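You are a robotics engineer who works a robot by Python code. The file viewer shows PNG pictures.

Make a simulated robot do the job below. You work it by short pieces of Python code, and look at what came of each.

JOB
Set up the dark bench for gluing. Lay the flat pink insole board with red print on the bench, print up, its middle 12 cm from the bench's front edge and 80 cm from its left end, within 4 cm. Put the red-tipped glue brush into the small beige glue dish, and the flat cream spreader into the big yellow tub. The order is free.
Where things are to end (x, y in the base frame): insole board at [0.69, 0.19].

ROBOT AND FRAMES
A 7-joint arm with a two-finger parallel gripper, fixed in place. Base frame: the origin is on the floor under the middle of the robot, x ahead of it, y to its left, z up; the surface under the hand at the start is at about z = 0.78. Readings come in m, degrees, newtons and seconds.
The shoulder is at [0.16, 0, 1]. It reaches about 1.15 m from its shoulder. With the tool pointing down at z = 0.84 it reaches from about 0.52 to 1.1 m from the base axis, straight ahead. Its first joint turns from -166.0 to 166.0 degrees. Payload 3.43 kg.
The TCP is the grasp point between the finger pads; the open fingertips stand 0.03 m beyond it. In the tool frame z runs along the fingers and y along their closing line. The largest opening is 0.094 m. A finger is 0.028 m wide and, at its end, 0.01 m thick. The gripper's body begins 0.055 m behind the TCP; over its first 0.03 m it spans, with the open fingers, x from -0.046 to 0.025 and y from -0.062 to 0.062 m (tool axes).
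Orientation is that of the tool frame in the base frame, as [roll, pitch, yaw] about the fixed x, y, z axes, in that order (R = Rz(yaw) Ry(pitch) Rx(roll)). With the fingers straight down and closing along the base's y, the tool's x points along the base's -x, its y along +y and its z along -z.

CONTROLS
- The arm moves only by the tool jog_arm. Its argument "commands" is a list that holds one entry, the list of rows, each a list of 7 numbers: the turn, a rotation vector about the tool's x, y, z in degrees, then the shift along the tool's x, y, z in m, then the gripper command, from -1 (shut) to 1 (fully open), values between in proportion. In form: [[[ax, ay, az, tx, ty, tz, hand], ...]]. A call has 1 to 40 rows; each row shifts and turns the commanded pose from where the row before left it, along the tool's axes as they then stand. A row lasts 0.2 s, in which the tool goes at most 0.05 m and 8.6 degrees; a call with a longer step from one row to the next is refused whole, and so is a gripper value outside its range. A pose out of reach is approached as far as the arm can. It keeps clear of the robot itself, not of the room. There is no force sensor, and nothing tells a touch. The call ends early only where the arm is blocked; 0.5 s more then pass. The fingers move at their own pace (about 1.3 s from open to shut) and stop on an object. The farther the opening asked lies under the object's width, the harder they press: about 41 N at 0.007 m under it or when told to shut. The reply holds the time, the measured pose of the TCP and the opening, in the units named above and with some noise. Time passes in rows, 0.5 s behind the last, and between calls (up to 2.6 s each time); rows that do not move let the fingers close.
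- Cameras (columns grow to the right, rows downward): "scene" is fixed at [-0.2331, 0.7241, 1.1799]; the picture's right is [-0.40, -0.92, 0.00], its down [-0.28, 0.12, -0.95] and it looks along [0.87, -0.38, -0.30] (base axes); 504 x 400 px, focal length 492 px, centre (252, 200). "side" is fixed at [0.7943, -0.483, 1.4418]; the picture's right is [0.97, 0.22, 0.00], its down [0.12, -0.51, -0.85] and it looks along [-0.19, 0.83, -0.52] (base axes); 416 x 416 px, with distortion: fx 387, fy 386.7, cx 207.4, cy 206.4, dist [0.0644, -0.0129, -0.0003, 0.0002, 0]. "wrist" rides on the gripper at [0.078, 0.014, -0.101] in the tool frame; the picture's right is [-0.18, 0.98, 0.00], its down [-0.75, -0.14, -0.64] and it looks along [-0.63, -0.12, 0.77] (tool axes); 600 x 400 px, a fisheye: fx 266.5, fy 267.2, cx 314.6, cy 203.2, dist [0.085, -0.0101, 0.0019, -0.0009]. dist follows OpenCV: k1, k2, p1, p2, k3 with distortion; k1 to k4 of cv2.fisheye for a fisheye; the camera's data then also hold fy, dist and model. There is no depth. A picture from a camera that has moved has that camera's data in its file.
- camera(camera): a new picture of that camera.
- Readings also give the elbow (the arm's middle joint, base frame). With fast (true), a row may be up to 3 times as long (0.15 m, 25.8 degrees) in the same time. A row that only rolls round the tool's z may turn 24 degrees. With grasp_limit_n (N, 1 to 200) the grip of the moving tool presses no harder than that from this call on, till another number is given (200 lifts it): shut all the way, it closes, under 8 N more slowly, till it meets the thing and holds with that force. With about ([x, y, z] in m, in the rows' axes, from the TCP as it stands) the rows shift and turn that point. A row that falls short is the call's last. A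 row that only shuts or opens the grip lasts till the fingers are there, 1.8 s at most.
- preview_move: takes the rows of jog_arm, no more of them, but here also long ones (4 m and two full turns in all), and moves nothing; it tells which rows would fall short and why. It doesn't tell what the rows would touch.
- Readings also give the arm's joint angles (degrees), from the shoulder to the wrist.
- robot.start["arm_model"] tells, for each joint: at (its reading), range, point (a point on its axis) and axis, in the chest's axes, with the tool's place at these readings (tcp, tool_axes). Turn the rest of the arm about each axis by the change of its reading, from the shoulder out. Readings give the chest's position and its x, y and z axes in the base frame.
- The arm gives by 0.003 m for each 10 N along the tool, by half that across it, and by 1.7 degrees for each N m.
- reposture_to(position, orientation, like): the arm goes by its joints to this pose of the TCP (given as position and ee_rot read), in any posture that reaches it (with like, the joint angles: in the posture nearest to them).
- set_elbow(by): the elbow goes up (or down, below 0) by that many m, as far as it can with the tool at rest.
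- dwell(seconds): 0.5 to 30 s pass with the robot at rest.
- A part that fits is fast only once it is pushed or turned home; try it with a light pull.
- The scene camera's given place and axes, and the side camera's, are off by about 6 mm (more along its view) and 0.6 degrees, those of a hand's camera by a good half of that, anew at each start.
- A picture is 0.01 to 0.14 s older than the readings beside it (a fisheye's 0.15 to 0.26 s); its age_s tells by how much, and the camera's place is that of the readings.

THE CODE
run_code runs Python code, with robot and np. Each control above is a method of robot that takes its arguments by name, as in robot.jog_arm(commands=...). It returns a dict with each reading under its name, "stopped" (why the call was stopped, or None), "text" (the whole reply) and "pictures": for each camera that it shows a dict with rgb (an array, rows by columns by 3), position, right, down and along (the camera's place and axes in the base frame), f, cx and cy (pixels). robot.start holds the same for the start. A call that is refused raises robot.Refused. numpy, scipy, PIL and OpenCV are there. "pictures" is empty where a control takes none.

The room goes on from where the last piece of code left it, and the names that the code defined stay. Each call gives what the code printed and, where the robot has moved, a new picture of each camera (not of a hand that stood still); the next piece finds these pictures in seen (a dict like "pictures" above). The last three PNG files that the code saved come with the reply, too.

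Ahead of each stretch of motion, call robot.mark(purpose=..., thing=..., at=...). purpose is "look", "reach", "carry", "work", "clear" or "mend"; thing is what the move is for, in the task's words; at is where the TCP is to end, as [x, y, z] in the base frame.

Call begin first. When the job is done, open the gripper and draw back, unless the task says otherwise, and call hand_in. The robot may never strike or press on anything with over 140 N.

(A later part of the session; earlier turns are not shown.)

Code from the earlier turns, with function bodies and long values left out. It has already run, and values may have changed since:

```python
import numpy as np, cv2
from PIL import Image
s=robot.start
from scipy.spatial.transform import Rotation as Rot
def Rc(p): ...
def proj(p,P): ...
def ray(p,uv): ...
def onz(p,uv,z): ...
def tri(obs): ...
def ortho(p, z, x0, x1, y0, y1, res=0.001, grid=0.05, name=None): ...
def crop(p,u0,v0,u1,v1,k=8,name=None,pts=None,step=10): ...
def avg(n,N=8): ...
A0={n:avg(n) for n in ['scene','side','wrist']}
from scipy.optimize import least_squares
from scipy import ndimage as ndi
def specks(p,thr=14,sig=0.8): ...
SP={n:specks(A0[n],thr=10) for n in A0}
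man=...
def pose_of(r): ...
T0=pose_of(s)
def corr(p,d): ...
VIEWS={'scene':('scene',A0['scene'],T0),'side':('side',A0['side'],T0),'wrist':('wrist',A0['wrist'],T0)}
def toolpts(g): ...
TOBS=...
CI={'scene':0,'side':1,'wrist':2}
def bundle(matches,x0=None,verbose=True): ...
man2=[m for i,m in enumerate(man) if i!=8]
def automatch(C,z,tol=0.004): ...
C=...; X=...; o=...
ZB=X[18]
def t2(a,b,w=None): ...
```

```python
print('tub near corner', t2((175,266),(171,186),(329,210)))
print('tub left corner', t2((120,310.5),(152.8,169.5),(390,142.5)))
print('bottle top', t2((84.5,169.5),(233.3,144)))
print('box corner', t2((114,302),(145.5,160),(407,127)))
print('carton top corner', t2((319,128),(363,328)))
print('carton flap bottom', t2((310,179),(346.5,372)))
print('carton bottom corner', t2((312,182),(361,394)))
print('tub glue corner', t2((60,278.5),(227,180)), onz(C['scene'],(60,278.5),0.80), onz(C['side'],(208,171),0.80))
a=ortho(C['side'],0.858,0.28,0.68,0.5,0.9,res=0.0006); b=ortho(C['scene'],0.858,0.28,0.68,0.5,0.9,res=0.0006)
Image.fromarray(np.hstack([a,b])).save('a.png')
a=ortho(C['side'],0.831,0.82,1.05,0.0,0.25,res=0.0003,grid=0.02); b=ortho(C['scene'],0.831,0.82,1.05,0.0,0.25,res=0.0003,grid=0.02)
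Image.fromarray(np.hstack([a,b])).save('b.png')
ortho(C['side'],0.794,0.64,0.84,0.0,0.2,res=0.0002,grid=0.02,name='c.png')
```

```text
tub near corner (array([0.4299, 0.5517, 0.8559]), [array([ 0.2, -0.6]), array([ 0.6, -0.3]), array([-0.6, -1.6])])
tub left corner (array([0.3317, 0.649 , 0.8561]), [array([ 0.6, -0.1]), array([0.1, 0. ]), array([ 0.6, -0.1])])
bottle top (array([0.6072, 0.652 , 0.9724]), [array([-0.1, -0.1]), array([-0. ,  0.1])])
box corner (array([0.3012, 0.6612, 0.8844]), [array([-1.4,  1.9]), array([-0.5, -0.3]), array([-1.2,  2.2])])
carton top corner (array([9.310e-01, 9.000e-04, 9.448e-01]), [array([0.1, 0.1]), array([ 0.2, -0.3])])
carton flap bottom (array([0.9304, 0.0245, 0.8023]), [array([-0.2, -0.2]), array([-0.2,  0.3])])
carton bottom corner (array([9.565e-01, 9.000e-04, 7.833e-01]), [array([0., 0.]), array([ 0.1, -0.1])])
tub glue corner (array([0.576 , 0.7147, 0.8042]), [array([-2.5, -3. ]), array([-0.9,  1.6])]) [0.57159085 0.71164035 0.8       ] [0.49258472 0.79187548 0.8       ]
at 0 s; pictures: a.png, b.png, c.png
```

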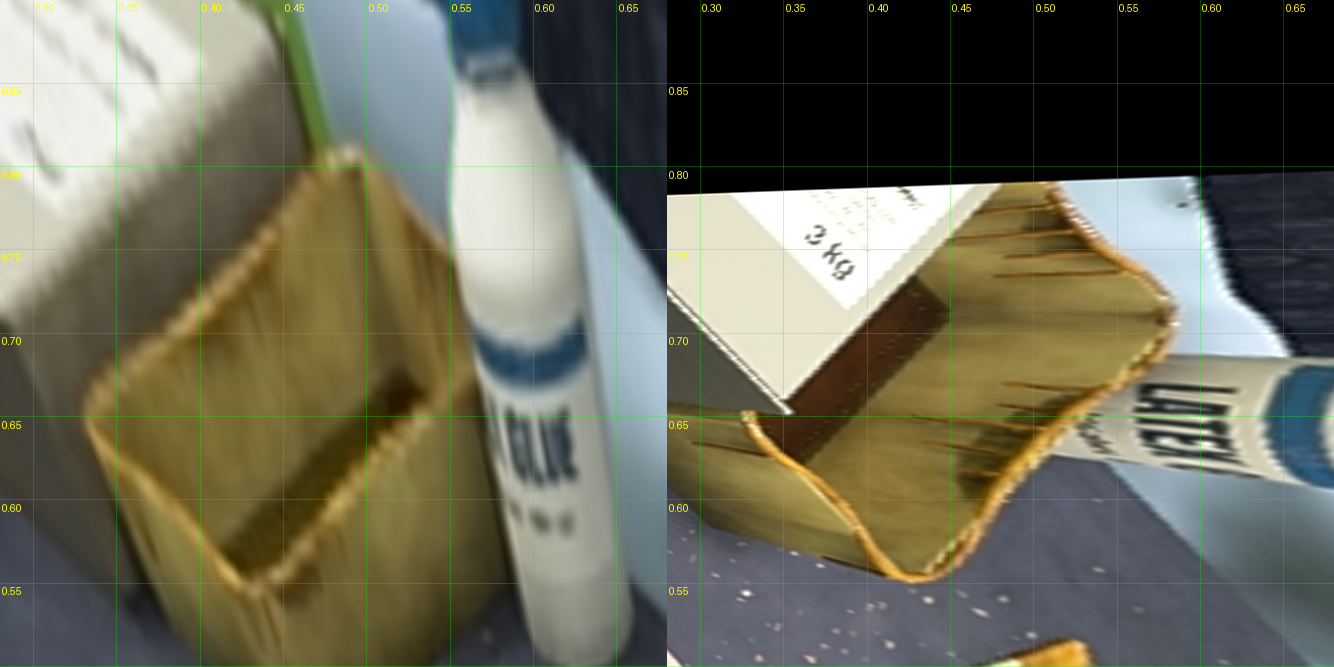

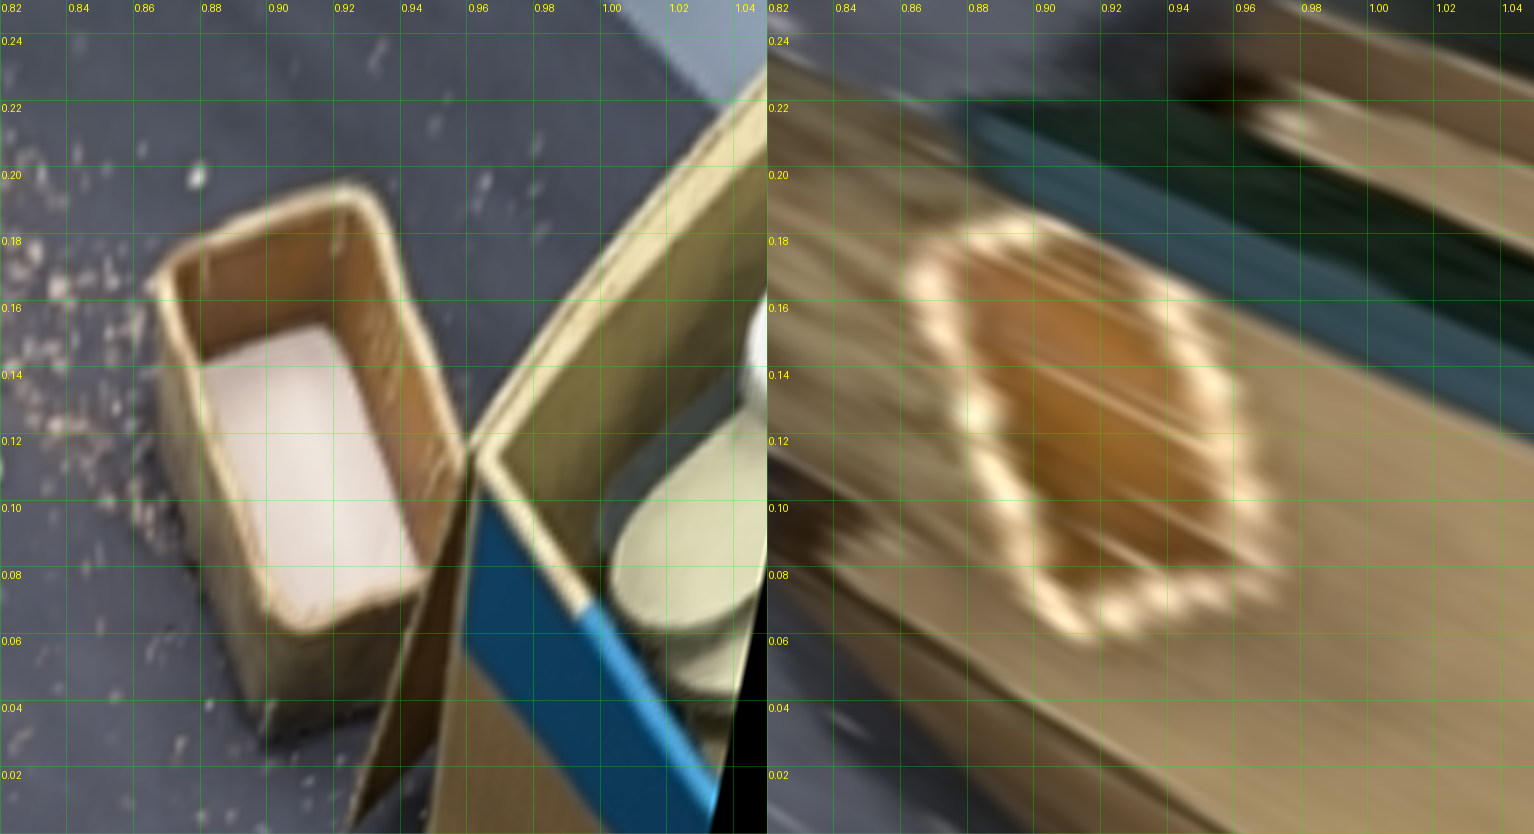

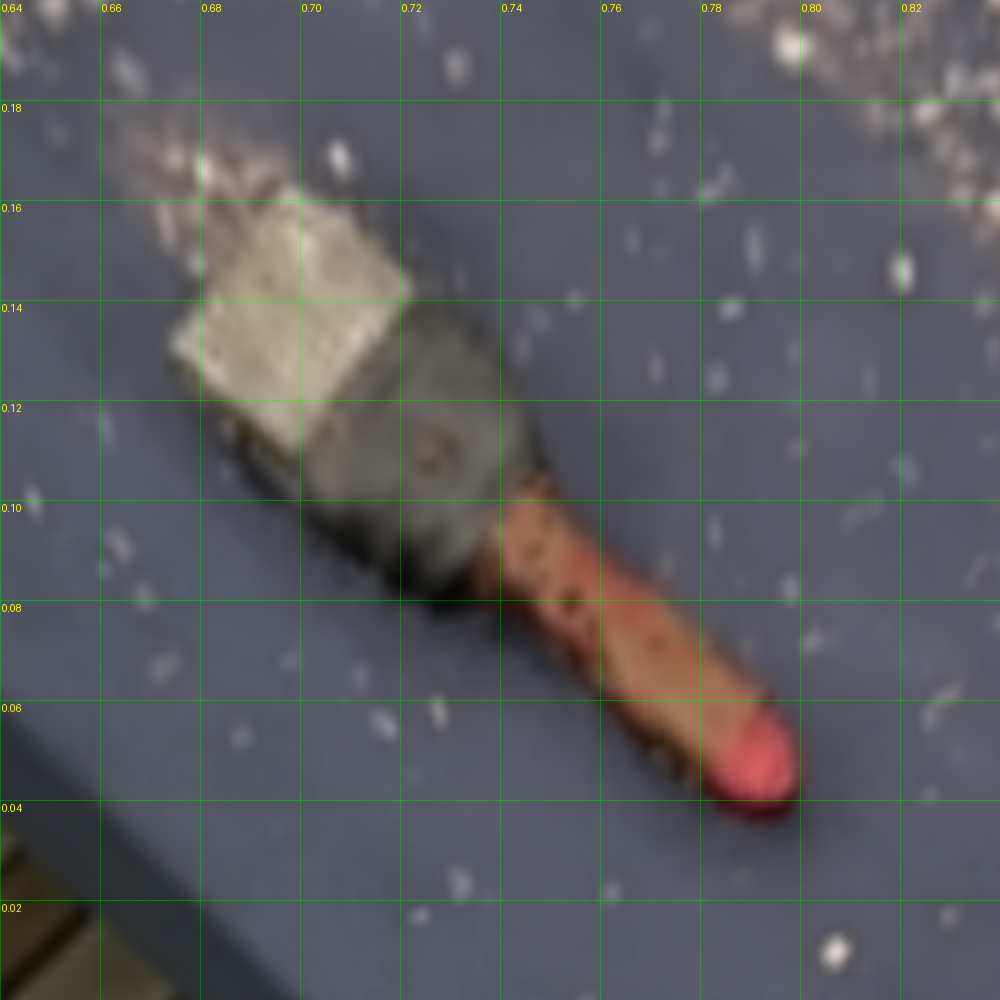

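```python
from scipy.interpolate import PchipInterpolator, CubicSpline
from scipy.spatial.transform import Slerp
def Rdown(xdeg,tilt=0):
    # tool x heading xdeg; tilt>0 leans the hand's top toward tool +x
    a=np.radians(xdeg); x=np.array([np.cos(a),np.sin(a),0]); z=np.array([0,0,-1.]); y=np.cross(z,x)
    return np.c_[x,y,z]@Rot.from_euler('y',-tilt,degrees=True).as_matrix()
def gcmd(w): return float(np.clip(w/0.094*2-1,-1,1))
CMD=dict(p=T0[0].copy(),h=180.1,t=0.,g=1.0)
def plan(wps,v=0.21,w=36,acc=0.5,start=None,vend=None):
    # wps: list of (x,y,z,heading,tilt,grip command)
    c=start or CMD
    W=np.array([[*c['p'],c['h'],c['t'],c['g']]]+[list(q) for q in wps],float)
    seg=lambda W: np.maximum(np.linalg.norm(np.diff(W[:,:3],axis=0),axis=1),np.linalg.norm(np.diff(W[:,3:5],axis=0),axis=1)*v/w)
    u=np.r_[0,np.cumsum(np.maximum(seg(W),1e-5))]; f=PchipInterpolator(u,W)
    uu=np.linspace(0,u[-1],600); D=f(uu); S=np.r_[0,np.cumsum(seg(D))]; L=S[-1]
    sm=(S[1:]+S[:-1])/2
    vel=np.minimum(v,np.minimum(np.sqrt(2*acc*sm),np.sqrt(2*(vend or acc)*(L-sm))))
    t=np.r_[0,np.cumsum(np.diff(S)/np.maximum(vel,1e-4))]
    n=max(1,int(np.ceil(t[-1]/0.2)))
    return f(np.interp(np.linspace(0,t[-1],n+1),t,uu))
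def torows(Q):
    rows=[]
    for a,b in zip(Q[:-1],Q[1:]):
        Ra,Rb=Rdown(a[3],a[4]),Rdown(b[3],b[4])
        rows.append([*Rot.from_matrix(Ra.T@Rb).as_rotvec(degrees=True),*(Ra.T@(b[:3]-a[:3])),float(np.clip(b[5],-1,1))])
    return [[float(x) for x in r] for r in rows]
LOG=[]
def go(Q,**kw):
    r=robot.jog_arm(commands=[torows(Q)],**kw); e=Q[-1]
    CMD.update(p=e[:3].copy(),h=e[3],t=e[4],g=e[5]); LOG.append(r)
    p,R=pose_of(r)
    print('rows',len(Q)-1,'stopped',r['stopped'],'pos',p,'err mm',((p-e[:3])*1000).round(1),'rot err',Rot.from_matrix(R@Rdown(e[3],e[4]).T).as_rotvec(degrees=True).round(2),'grip',r['grip_width'],'joints',r['joint angles'])
    return r
def maskfit(p,z,box,fn,res=0.0005):
    im=np.array(ortho(p,z,*box,res=res,grid=0)).astype(float); m=fn(im)
    lab,n=ndi.label(m); m=ndi.binary_fill_holes(lab==1+np.argmax(np.bincount(lab.ravel())[1:]))
    v,u=np.nonzero(m); P=np.c_[box[0]+u*res,box[3]-v*res]; c=P.mean(0)
    e=np.linalg.eigh(np.cov(P.T))[1][:,1]; e=e*np.sign(e[0]); nrm=np.array([-e[1],e[0]])
    a=(P-c)@e; b=(P-c)@nrm
    print('centroid',c.round(4),'angle',np.degrees(np.arctan2(e[1],e[0])).round(1),'along',a.min().round(4),a.max().round(4))
    print([(round(t,2),round(b[abs(a-t)<.002].min()*1000,1),round(b[abs(a-t)<.002].max()*1000,1)) for t in np.arange(-.12,.121,.02) if (abs(a-t)<.002).any()])
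    return c,e,P
for n in ['side','scene']:
    maskfit(C[n],ZB+.004,(0.505,0.73,0.38,0.49),lambda im:(im[...,0]>140)&(im[...,0]>im[...,2]+8))
    maskfit(C[n],ZB+.003,(0.32,0.54,0.27,0.49),lambda im:(im[...,0]>170))
print(Rdown(180),Rdown(109,25).round(2))
Q=plan([(0.45,0.48,0.98,189,0,gcmd(.075)),(0.605,0.426,0.865,194.5,0,gcmd(.062))])
print(len(Q)); print(robot.preview_move(commands=[torows(Q)])['text'])
```

```text
centroid [0.6116 0.4259] angle 16.1 along -0.1022 0.0964
[(np.float64(-0.1), np.float64(-12.2), np.float64(12.2)), (np.float64(-0.08), np.float64(-17.4), np.float64(18.0)), (np.float64(-0.06), np.float64(-18.5), np.float64(17.5)), (np.float64(-0.04), np.float64(-17.4), np.float64(18.0)), (np.float64(-0.02), np.float64(-17.2), np.float64(18.3)), (np.float64(0.0), np.float64(-17.9), np.float64(18.5)), (np.float64(0.02), np.float64(-18.2), np.float64(19.2)), (np.float64(0.04), np.float64(-20.4), np.float64(18.0)), (np.float64(0.06), np.float64(-20.5), np.float64(18.8)), (np.float64(0.08), np.float64(-19.3), np.float64(19.6))]
centroid [0.4359 0.3832] angle -45.8 along -0.1265 0.1107
[(np.float64(-0.12), np.float64(-22.2), np.float64(19.6)), (np.float64(-0.1), np.float64(-29.0), np.float64(25.5)), (np.float64(-0.08), np.float64(-28.0), np.float64(24.7)), (np.float64(-0.06), np.float64(-25.6), np.float64(24.6)), (np.float64(-0.04), np.float64(-23.6), np.float64(26.0)), (np.float64(-0.02), np.float64(-22.6), np.float64(28.7)), (np.float64(0.0), np.float64(-27.2), np.float64(33.6)), (np.float64(0.02), np.float64(-35.1), np.float64(37.4)), (np.float64(0.04), np.float64(-38.4), np.float64(38.7)), (np.float64(0.06), np.float64(-38.1), np.float64(36.5)), (np.float64(0.08), np.float64(-34.6), np.float64(32.2)), (np.float64(0.1), np.float64(-28.4), np.float64(26.5))]
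centroid [0.6117 0.4277] angle 15.6 along -0.1065 0.0963
[(np.float64(-0.1), np.float64(-12.7), np.float64(14.5)), (np.float64(-0.08), np.float64(-17.0), np.float64(16.3)), (np.float64(-0.06), np.float64(-17.2), np.float64(16.9)), (np.float64(-0.04), np.float64(-17.1), np.float64(17.0)), (np.float64(-0.02), np.float64(-18.0), np.float64(17.9)), (np.float64(0.0), np.float64(-18.4), np.float64(18.5)), (np.float64(0.02), np.float64(-18.7), np.float64(18.9)), (np.float64(0.04), np.float64(-19.3), np.float64(19.7)), (np.float64(0.06), np.float64(-20.0), np.float64(18.9)), (np.float64(0.08), np.float64(-19.4), np.float64(20.3))]
centroid [0.435  0.3845] angle -45.7 along -0.127 0.1122
[(np.float64(-0.12), np.float64(-23.8), np.float64(20.1)), (np.float64(-0.1), np.float64(-29.2), np.float64(26.0)), (np.float64(-0.08), np.float64(-27.9), np.float64(25.5)), (np.float64(-0.06), np.float64(-26.2), np.float64(25.4)), (np.float64(-0.04), np.float64(-23.9), np.float64(26.4)), (np.float64(-0.02), np.float64(-23.2), np.float64(29.1)), (np.float64(0.0), np.float64(-28.6), np.float64(33.3)), (np.float64(0.02), np.float64(-35.8), np.float64(37.8)), (np.float64(0.04), np.float64(-39.1), np.float64(38.8)), (np.float64(0.06), np.float64(-38.5), np.float64(37.2)), (np.float64(0.08), np.float64(-34.7), np.float64(32.5)), (np.float64(0.1), np.float64(-28.8), np.float64(26.4))]
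[[-1.0000000e+00  1.2246468e-16  0.0000000e+00]
 [ 1.2246468e-16  1.0000000e+00  0.0000000e+00]
 [ 0.0000000e+00  0.0000000e+00 -1.0000000e+00]] [[-0.3   0.95  0.14]
 [ 0.86  0.33 -0.4 ]
 [-0.42  0.   -0.91]]
14
every row is in reach
at 0 s; pictures: scene, wrist, side
```

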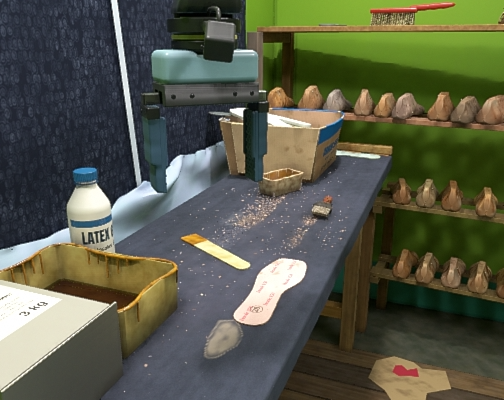

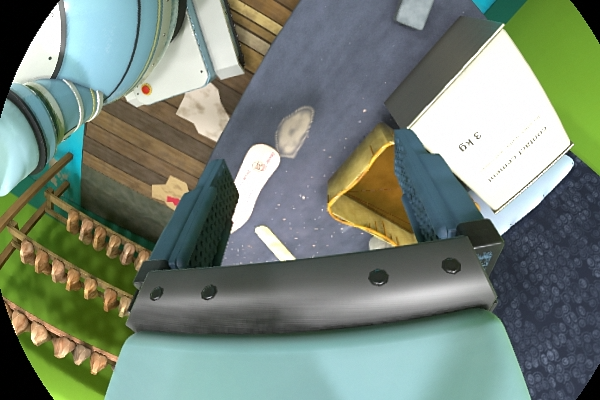

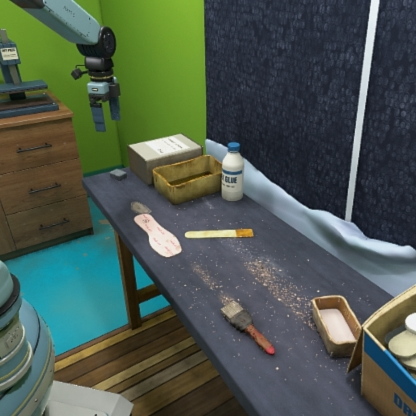

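```python
robot.mark(purpose='reach',thing='flat cream spreader',at=[0.607,0.4255,0.812])
Q=plan([(0.47,0.475,0.975,190,0,gcmd(.074)),(0.607,0.4255,0.852,195.8,0,gcmd(.060))])
r=go(Q)
A1={n:avg(n,5) for n in ['wrist','scene','side']}
Image.fromarray(A1['wrist']['rgb']).resize((1800,1200),Image.BICUBIC).save('a.png')
```

```text
rows 13 stopped None pos [0.6066 0.4238 0.8519] err mm [-0.4 -1.7 -0.1] rot err [-0.15  0.17 -0.2 ] grip 0.06 joints [-45.0, 34.4, -2.0, 108.7, 2.0, 37.1, 26.2]
at 4 s; pictures: scene, wrist, side, a.png
```

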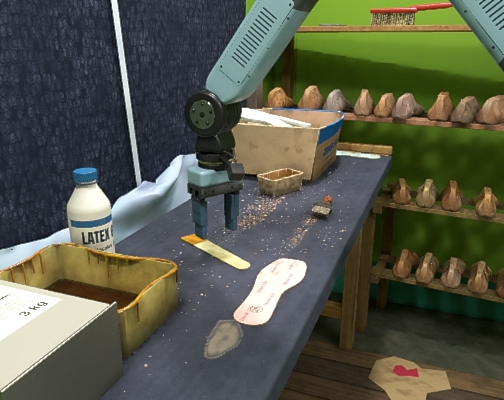

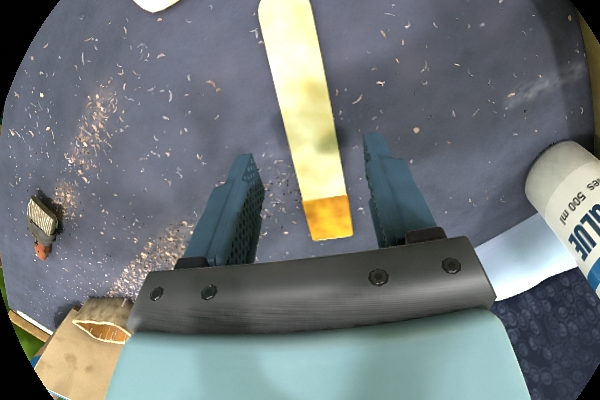

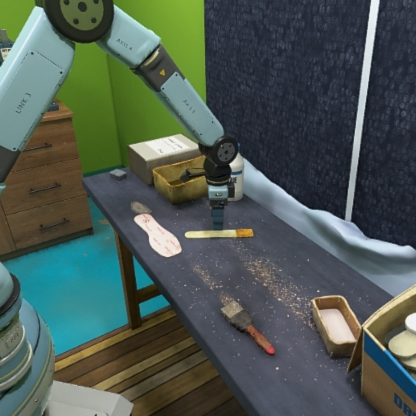

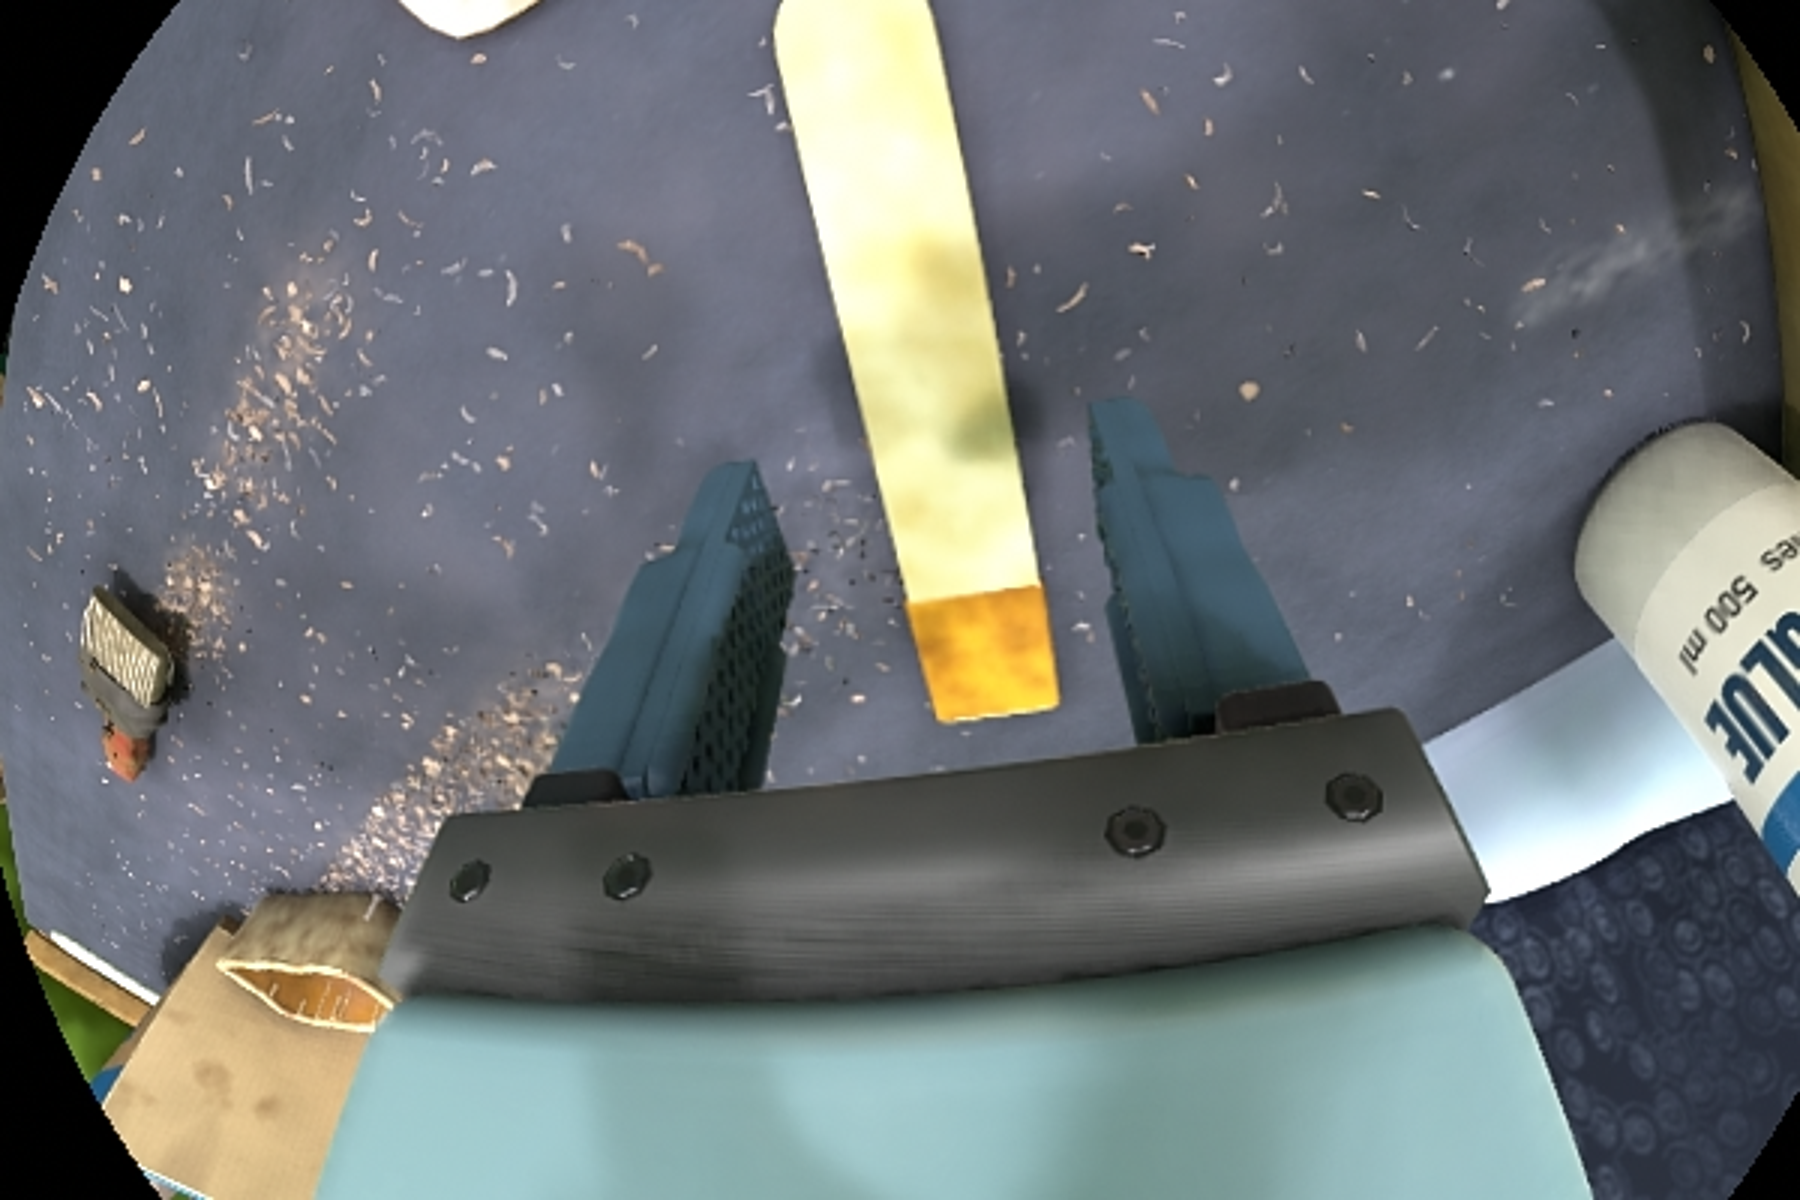

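```python
rr=robot.camera(camera='wrist'); print(rr['text']); print(rr.keys())
T1=pose_of(rr) if 'position' in rr else pose_of(r)
VIEWS['w1']=('wrist',A1['wrist'],T1)
C['w1']=corr(A1['wrist'],X[12:18])
def specks2(p,thr=12,k=15,sig=1.0):
    g=p['rgb'].astype(float).mean(2); bg=ndi.median_filter(g,k); d=ndi.gaussian_filter(g-bg,0.6)
    bgc=np.dstack([ndi.median_filter(p['rgb'][...,i],k) for i in range(3)]).astype(float)
    lab,n=ndi.label(d>thr); out=[]
    for i,sl in enumerate(ndi.find_objects(lab),1):
        m=lab[sl]==i
        if m.sum()<2 or m.sum()>70: continue
        w=d[sl]*m; yy,xx=np.mgrid[sl]; u=(w*xx).sum()/w.sum(); v=(w*yy).sum()/w.sum(); c=bgc[int(v),int(u)]
        if c[2]>c[0]+4 and c[1]<c[0]+14 and 55<c.mean()<160 and w.sum()>60: out.append((u,v,w.sum()))
    return np.array(out)
SP['w1']=specks2(A1['wrist']); print(len(SP['w1']))
for tol in [.004,.003,.003]:
    M=automatch(C,X[18],tol); X,C,o=bundle(M+man2,X); print(sum('w1' in m for m in M))
ZB=X[18]
maskfit(C['w1'],ZB+.004,(0.505,0.73,0.38,0.49),lambda im:(im[...,0]>140)&(im[...,0]>im[...,2]+8))
a=ortho(C['w1'],ZB,0.45,0.8,0.25,0.55,res=0.0005); b=ortho(C['side'],ZB,0.45,0.8,0.25,0.55,res=0.0005)
Image.fromarray(np.hstack([a,b])).save('a.png')
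```

```text
taken
dict_keys(['stopped', 'text', 'taken', 'pictures'])
333
scene [ 2.6 -1.8  0.1] [ 0.5  -0.32  0.08]
side [-3.9  4.7 -3. ] [-0.01  0.12 -0.24]
wrist [ 0.9 -2.6  1.4] [ 0.05 -0.19  0.04]
z 0.7799 +- 0.0009 g [ 0.0136  0.0236 -0.0636  0.0216  0.0393  0.0298] rms 0.66 135
65
scene [ 2.2 -1.5 -1.5] [ 0.51 -0.36 -0.01]
side [-4.9  3.3 -7.7] [ 0.1   0.02 -0.33]
wrist [ 0.9 -2.7  1.3] [ 0.07 -0.21  0.  ]
z 0.7789 +- 0.0009 g [ 0.0136  0.0237 -0.0637  0.0216  0.0394  0.0298] rms 0.61 144
83
scene [ 2.2 -1.5 -1.6] [ 0.51 -0.36 -0.01]
side [-4.7  3.3 -8.1] [ 0.11  0.03 -0.33]
wrist [ 0.9 -2.6  1.3] [ 0.06 -0.21  0.01]
z 0.7788 +- 0.0009 g [ 0.0136  0.0237 -0.0637  0.0216  0.0394  0.0298] rms 0.61 147
86
centroid [0.6206 0.4258] angle 15.6 along -0.1033 0.0922
[(np.float64(-0.1), np.float64(-14.3), np.float64(11.5)), (np.float64(-0.08), np.float64(-15.6), np.float64(15.7)), (np.float64(-0.06), np.float64(-15.8), np.float64(16.1)), (np.float64(-0.04), np.float64(-16.5), np.float64(16.4)), (np.float64(-0.02), np.float64(-16.6), np.float64(16.7)), (np.float64(0.0), np.float64(-17.2), np.float64(16.9)), (np.float64(0.02), np.float64(-17.7), np.float64(17.7)), (np.float64(0.04), np.float64(-18.8), np.float64(18.5)), (np.float64(0.06), np.float64(-19.1), np.float64(19.1)), (np.float64(0.08), np.float64(-20.0), np.float64(19.3))]
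at 4 s; pictures: a.png
```

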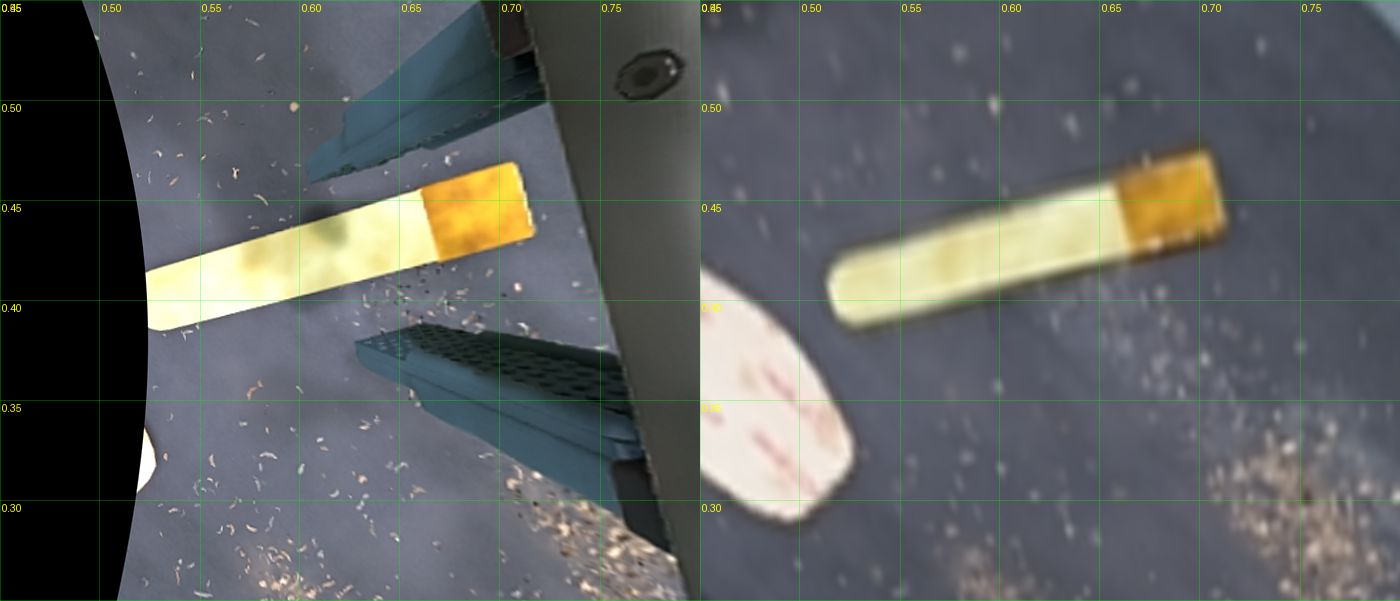

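```python
def tips(T,wd,g=None):
    w=.0136; tz=.03
    return np.array([T[0]+T[1]@np.array([sx*w,sy*(wd/2+o),tz]) for sy in (1,-1) for o in (0,.01) for sx in (1,-1)])
print(T1, A1['wrist']['position'], T1[0]+T1[1]@np.array([.078,.014,-.101]))
for n in ['scene','side']:
    c=corr(A1[n],X[6*CI[n]:6*CI[n]+6]); uv=proj(c,tips(T1,.06)); print(n,uv.round(1))
    u,v=uv.mean(0).astype(int); crop(c,u-35,v-55,u+35,v+20,14,f'{n}.png',pts=uv,step=5)
```

```text
(array([0.6066, 0.4238, 0.8519]), array([[-0.9631567 , -0.26892528, -0.00289271],
       [-0.26891818,  0.96315946, -0.00261974],
       [ 0.00349065, -0.00174532, -0.99999238]])) [0.5298 0.4168 0.9537] [0.52800099 0.41657321 0.95314707]
scene [[206.6 238.3]
 [198.6 234.2]
 [202.2 239.7]
 [194.2 235.4]
 [231.8 230.8]
 [223.6 226.9]
 [235.9 229.6]
 [227.6 225.8]]
side [[211.2 216.3]
 [220.3 216. ]
 [211.  214.4]
 [220.1 214.2]
 [212.4 227.7]
 [222.  227.4]
 [212.6 229.7]
 [222.2 229.4]]
at 4 s; pictures: scene.png, side.png
```

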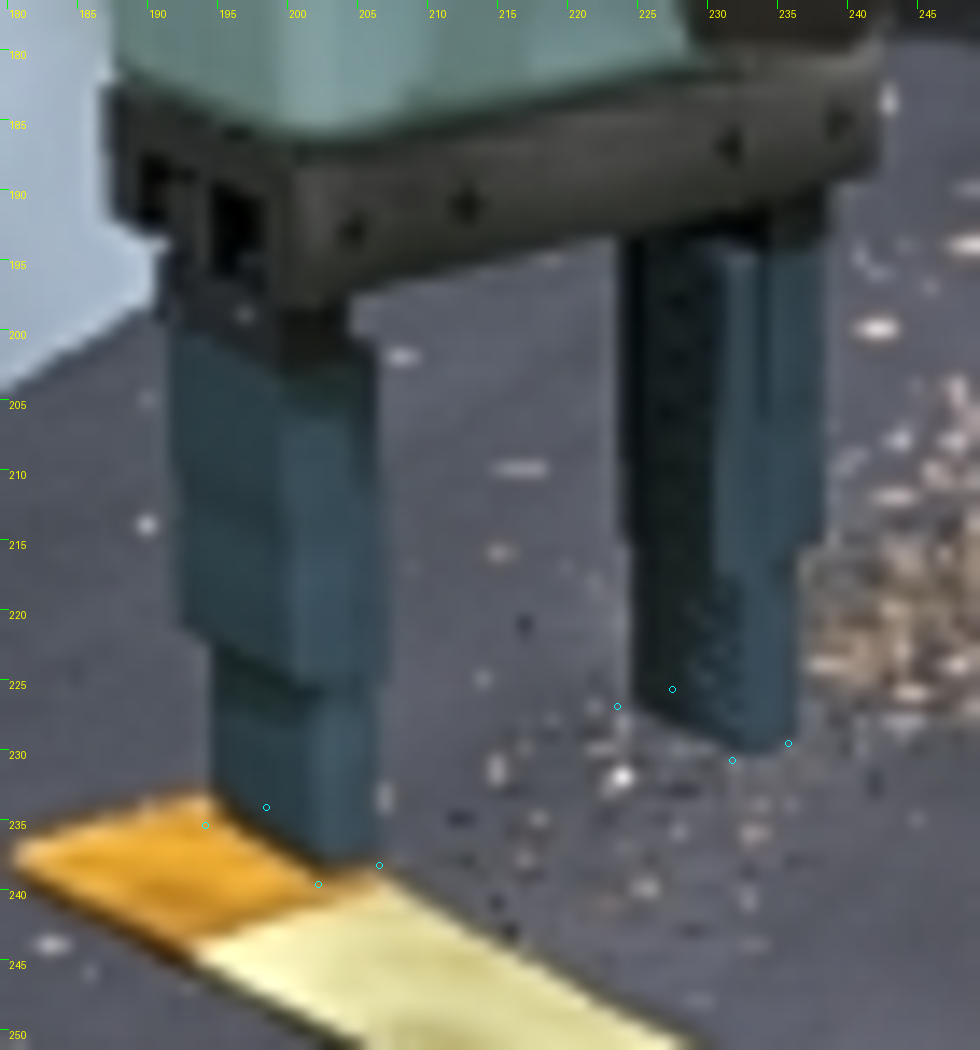

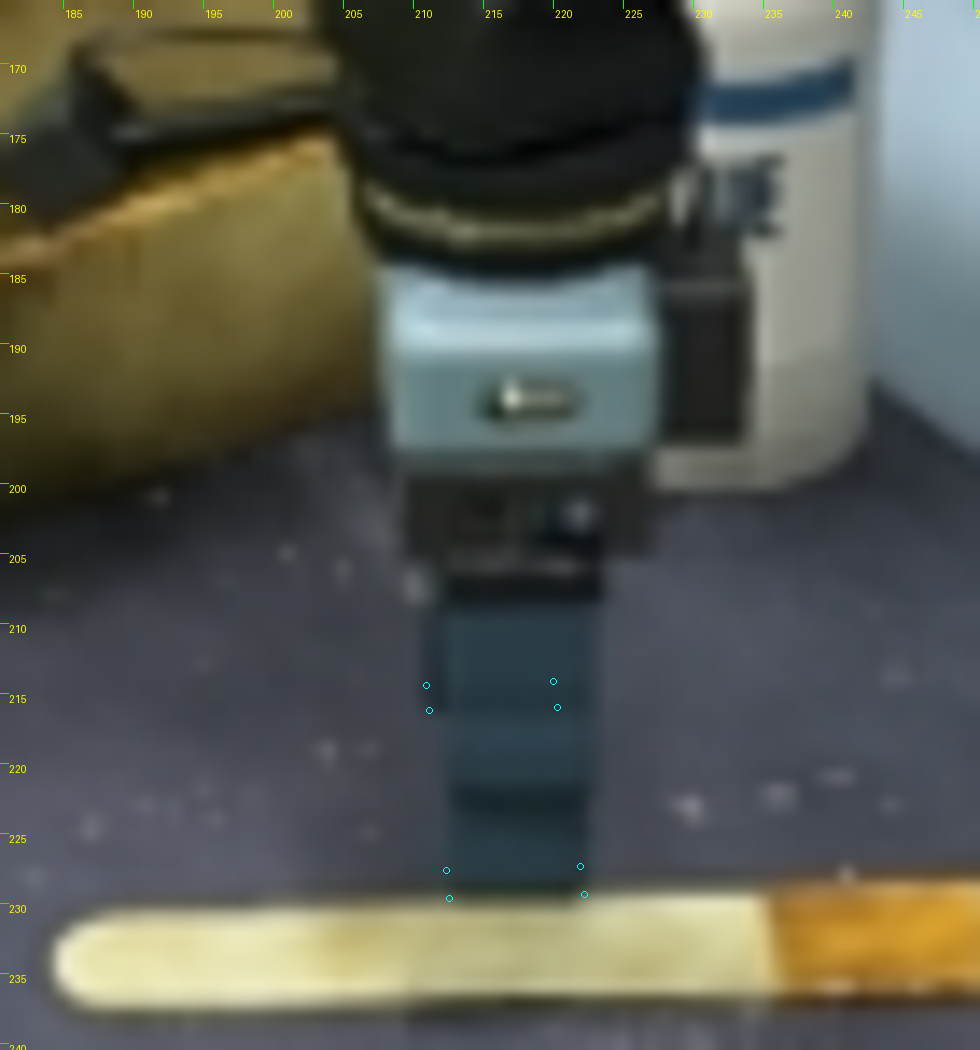

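```python
robot.mark(purpose='reach',thing='flat cream spreader',at=[0.611,0.4243,0.809])
Q=plan([(0.611,0.4243,0.825,195.7,0,gcmd(.060)),(0.611,0.4243,0.809,195.7,0,gcmd(.060))],v=0.1,acc=0.3,vend=0.1)
r=go(Q)
A2={n:avg(n,4) for n in ['wrist','scene','side']}
T2=pose_of(r)
crop(A2['wrist'],220,90,410,250,7,'a.png')
for n in ['scene','side']:
    c=corr(A2[n],X[6*CI[n]:6*CI[n]+6]); uv=proj(c,tips(T2,.06))
    u,v=uv.mean(0).astype(int); crop(c,u-35,v-35,u+35,v+20,14,f'{n}.png',pts=uv,step=5)
```

```text
rows 6 stopped None pos [0.6113 0.4239 0.8103] err mm [ 0.3 -0.4  1.3] rot err [-0.15  0.17 -0.1 ] grip 0.06 joints [-44.5, 38.3, -1.7, 108.7, 2.1, 33.2, 25.8]
at 5 s; pictures: scene, wrist, side, a.png, scene.png, side.png
```

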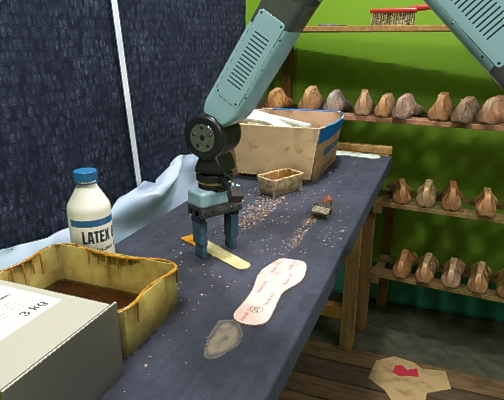

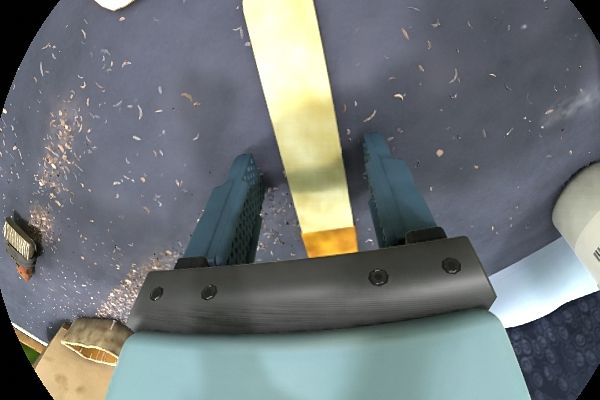

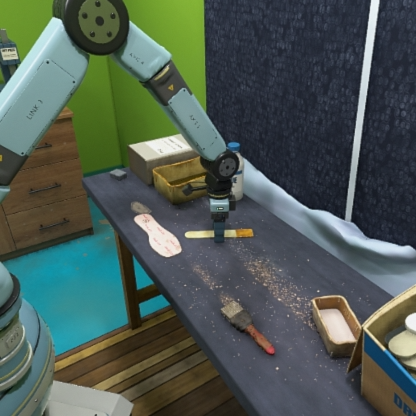

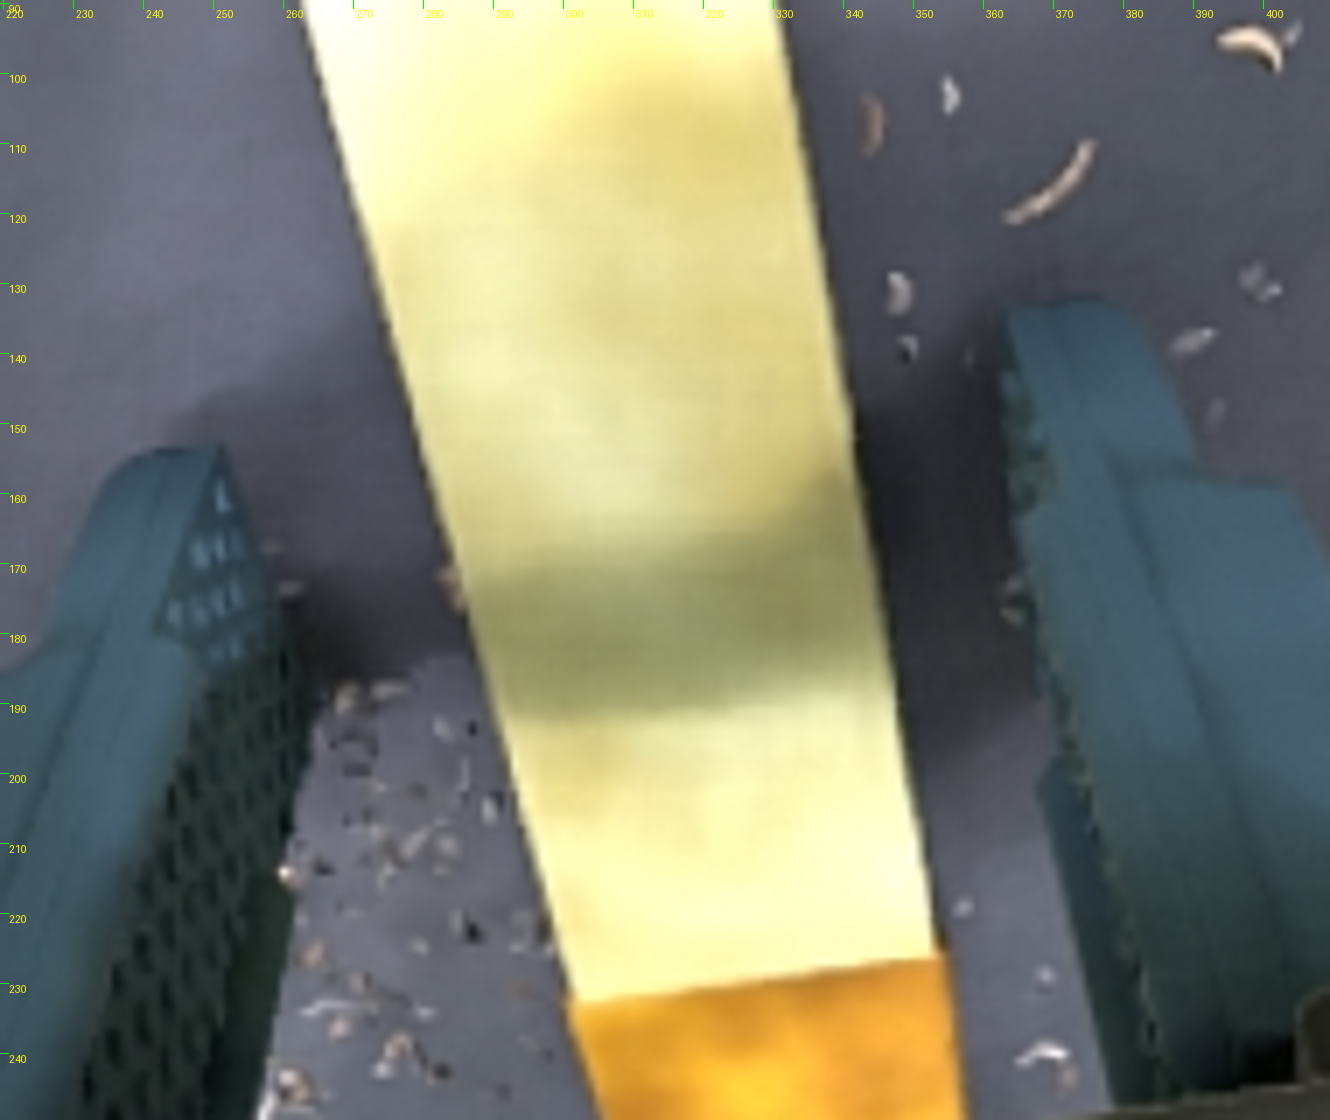

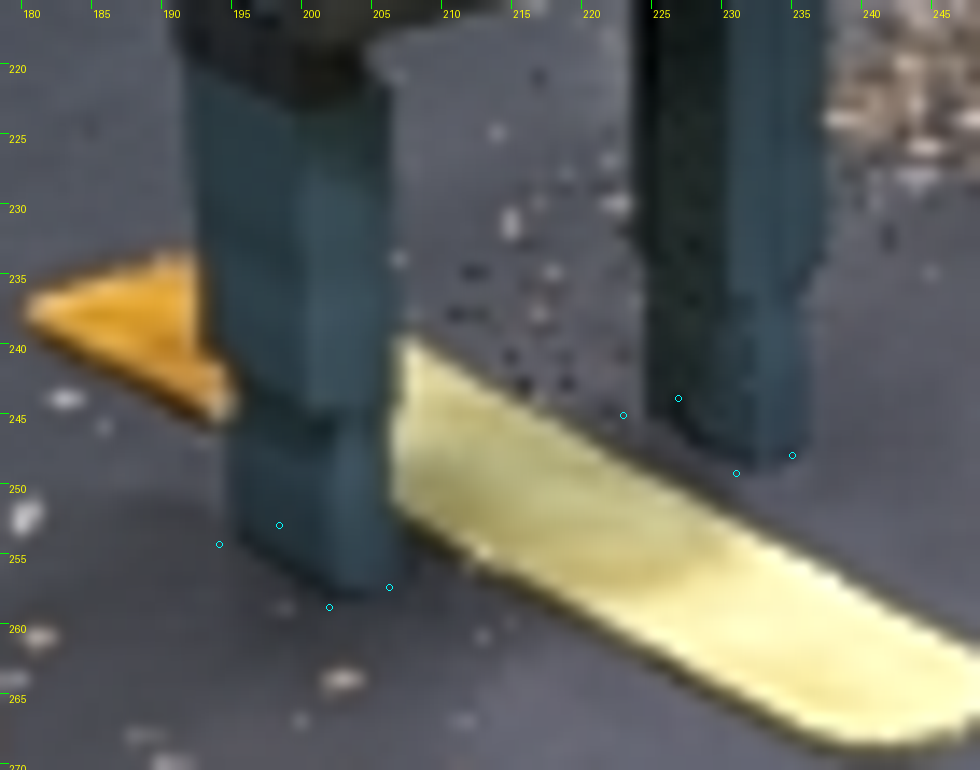

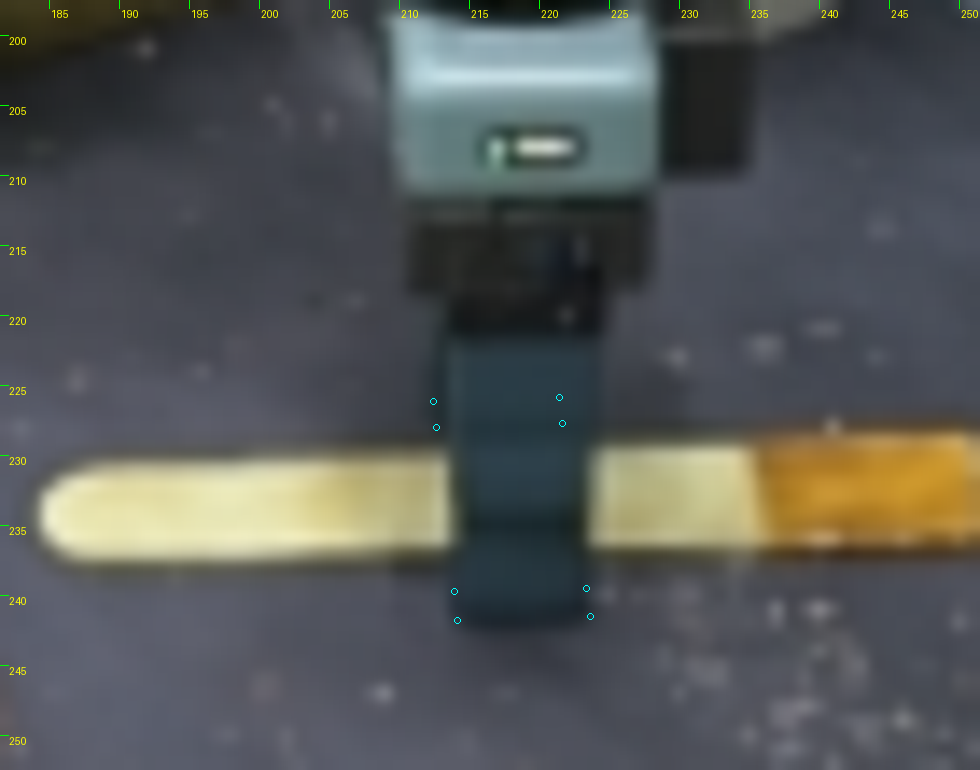

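```python
def track(pa,pb,z,box,res=0.0005,step=30,win=20):
    # match bench texture between two calibrated views; returns pixel pairs
    ia=np.array(ortho(pa,z,*box,res=res,grid=0)).astype(np.float32); ib=np.array(ortho(pb,z,*box,res=res,grid=0)).astype(np.float32)
    def prep(im):
        g=im.mean(2); bg=cv2.medianBlur(im.astype(np.uint8),15).astype(float)
        ok=(bg[...,2]>bg[...,0]+3)&(bg[...,1]<bg[...,0]+12)&(bg.mean(2)>50)&(bg.mean(2)<170)
        return cv2.GaussianBlur(g-bg.mean(2).astype(np.float32),(0,0),1.2),ndi.binary_erosion(ndi.binary_closing(ok,iterations=3),iterations=3)
    (ga,ma),(gb,mb)=prep(ia),prep(ib); out=[]; S=12
    for v in range(win+S,ga.shape[0]-win-S,step):
        for u in range(win+S,ga.shape[1]-win-S,step):
            if not(ma[v-win:v+win,u-win:u+win].all() and mb[v-win:v+win,u-win:u+win].all()): continue
            t=ga[v-win:v+win,u-win:u+win]
            if t.std()<2: continue
            m=cv2.matchTemplate(gb[v-win-S:v+win+S,u-win-S:u+win+S],t,cv2.TM_CCOEFF_NORMED)
            j,i=np.unravel_index(m.argmax(),m.shape)
            if m.max()<0.85 or not(0<i<2*S and 0<j<2*S): continue
            di=.5*(m[j,i-1]-m[j,i+1])/(m[j,i-1]-2*m[j,i]+m[j,i+1]); dj=.5*(m[j-1,i]-m[j+1,i])/(m[j-1,i]-2*m[j,i]+m[j+1,i])
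            w=t**2; yy,xx=np.mgrid[-win:win,-win:win]; uc=u+(w*xx).sum()/w.sum(); vc=v+(w*yy).sum()/w.sum()
            Pa=[box[0]+uc*res,box[3]-vc*res,z]; Pb=[box[0]+(uc+i+di-S)*res,box[3]-(vc+j+dj-S)*res,z]
            out.append((Pa,proj(pa,Pa)[0],proj(pb,Pb)[0]))
    return out
def refine(pref,p,z,box):
    m=track(pref,p,z,box); P=np.array([q[0] for q in m]); uv=np.array([q[2] for q in m])
    o=least_squares(lambda d:(proj(corr(p,d),P)-uv).ravel(),np.zeros(6),loss='soft_l1',f_scale=.3,x_scale=.001)
    q=corr(p,o.x); print(len(m),'rms',np.sqrt(np.mean(o.fun**2)).round(2),'shift mm',((q['position']-p['position'])*1000).round(2),'rot',np.degrees(o.x[3:]).round(2)); return q
w2=corr(A2['wrist'],X[12:18]); w2r=refine(C['w1'],w2,ZB,(0.48,0.8,0.15,0.62))
print(C['w1']['position'],w2['position'],w2r['position'])
# fingertip corners in camera frame from calibration
def tipz(pc,wd):
    Rt=Rc(pc).T@Rc(C['wrist'])  # rotation from start pose to this one
    return np.array([pc['position']+Rt@(q-C['wrist']['position']) for q in tips(T0,wd)])
print(tipz(w2r,.06).round(4)); print('bench',ZB)
print(tipz(C['w1'],.06).mean(0))
```

```text
95 rms 0.24 shift mm [-0.06 -0.24  2.13] rot [-0.02 -0.01 -0.06]
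[0.52854067 0.41755794 0.95102926] [0.53254011 0.41725502 0.90892839] [0.53247705 0.41701546 0.91105501]
[[0.5894 0.4467 0.782 ]
 [0.6156 0.454  0.7819]
 [0.5867 0.4564 0.782 ]
 [0.613  0.4636 0.7819]
 [0.6054 0.3889 0.7821]
 [0.6316 0.3962 0.7819]
 [0.6081 0.3793 0.7821]
 [0.6343 0.3865 0.782 ]]
bench 0.7787669093197302
[0.60666523 0.4220869  0.82201527]
at 5 s; pictures: none, as the robot has not moved
```

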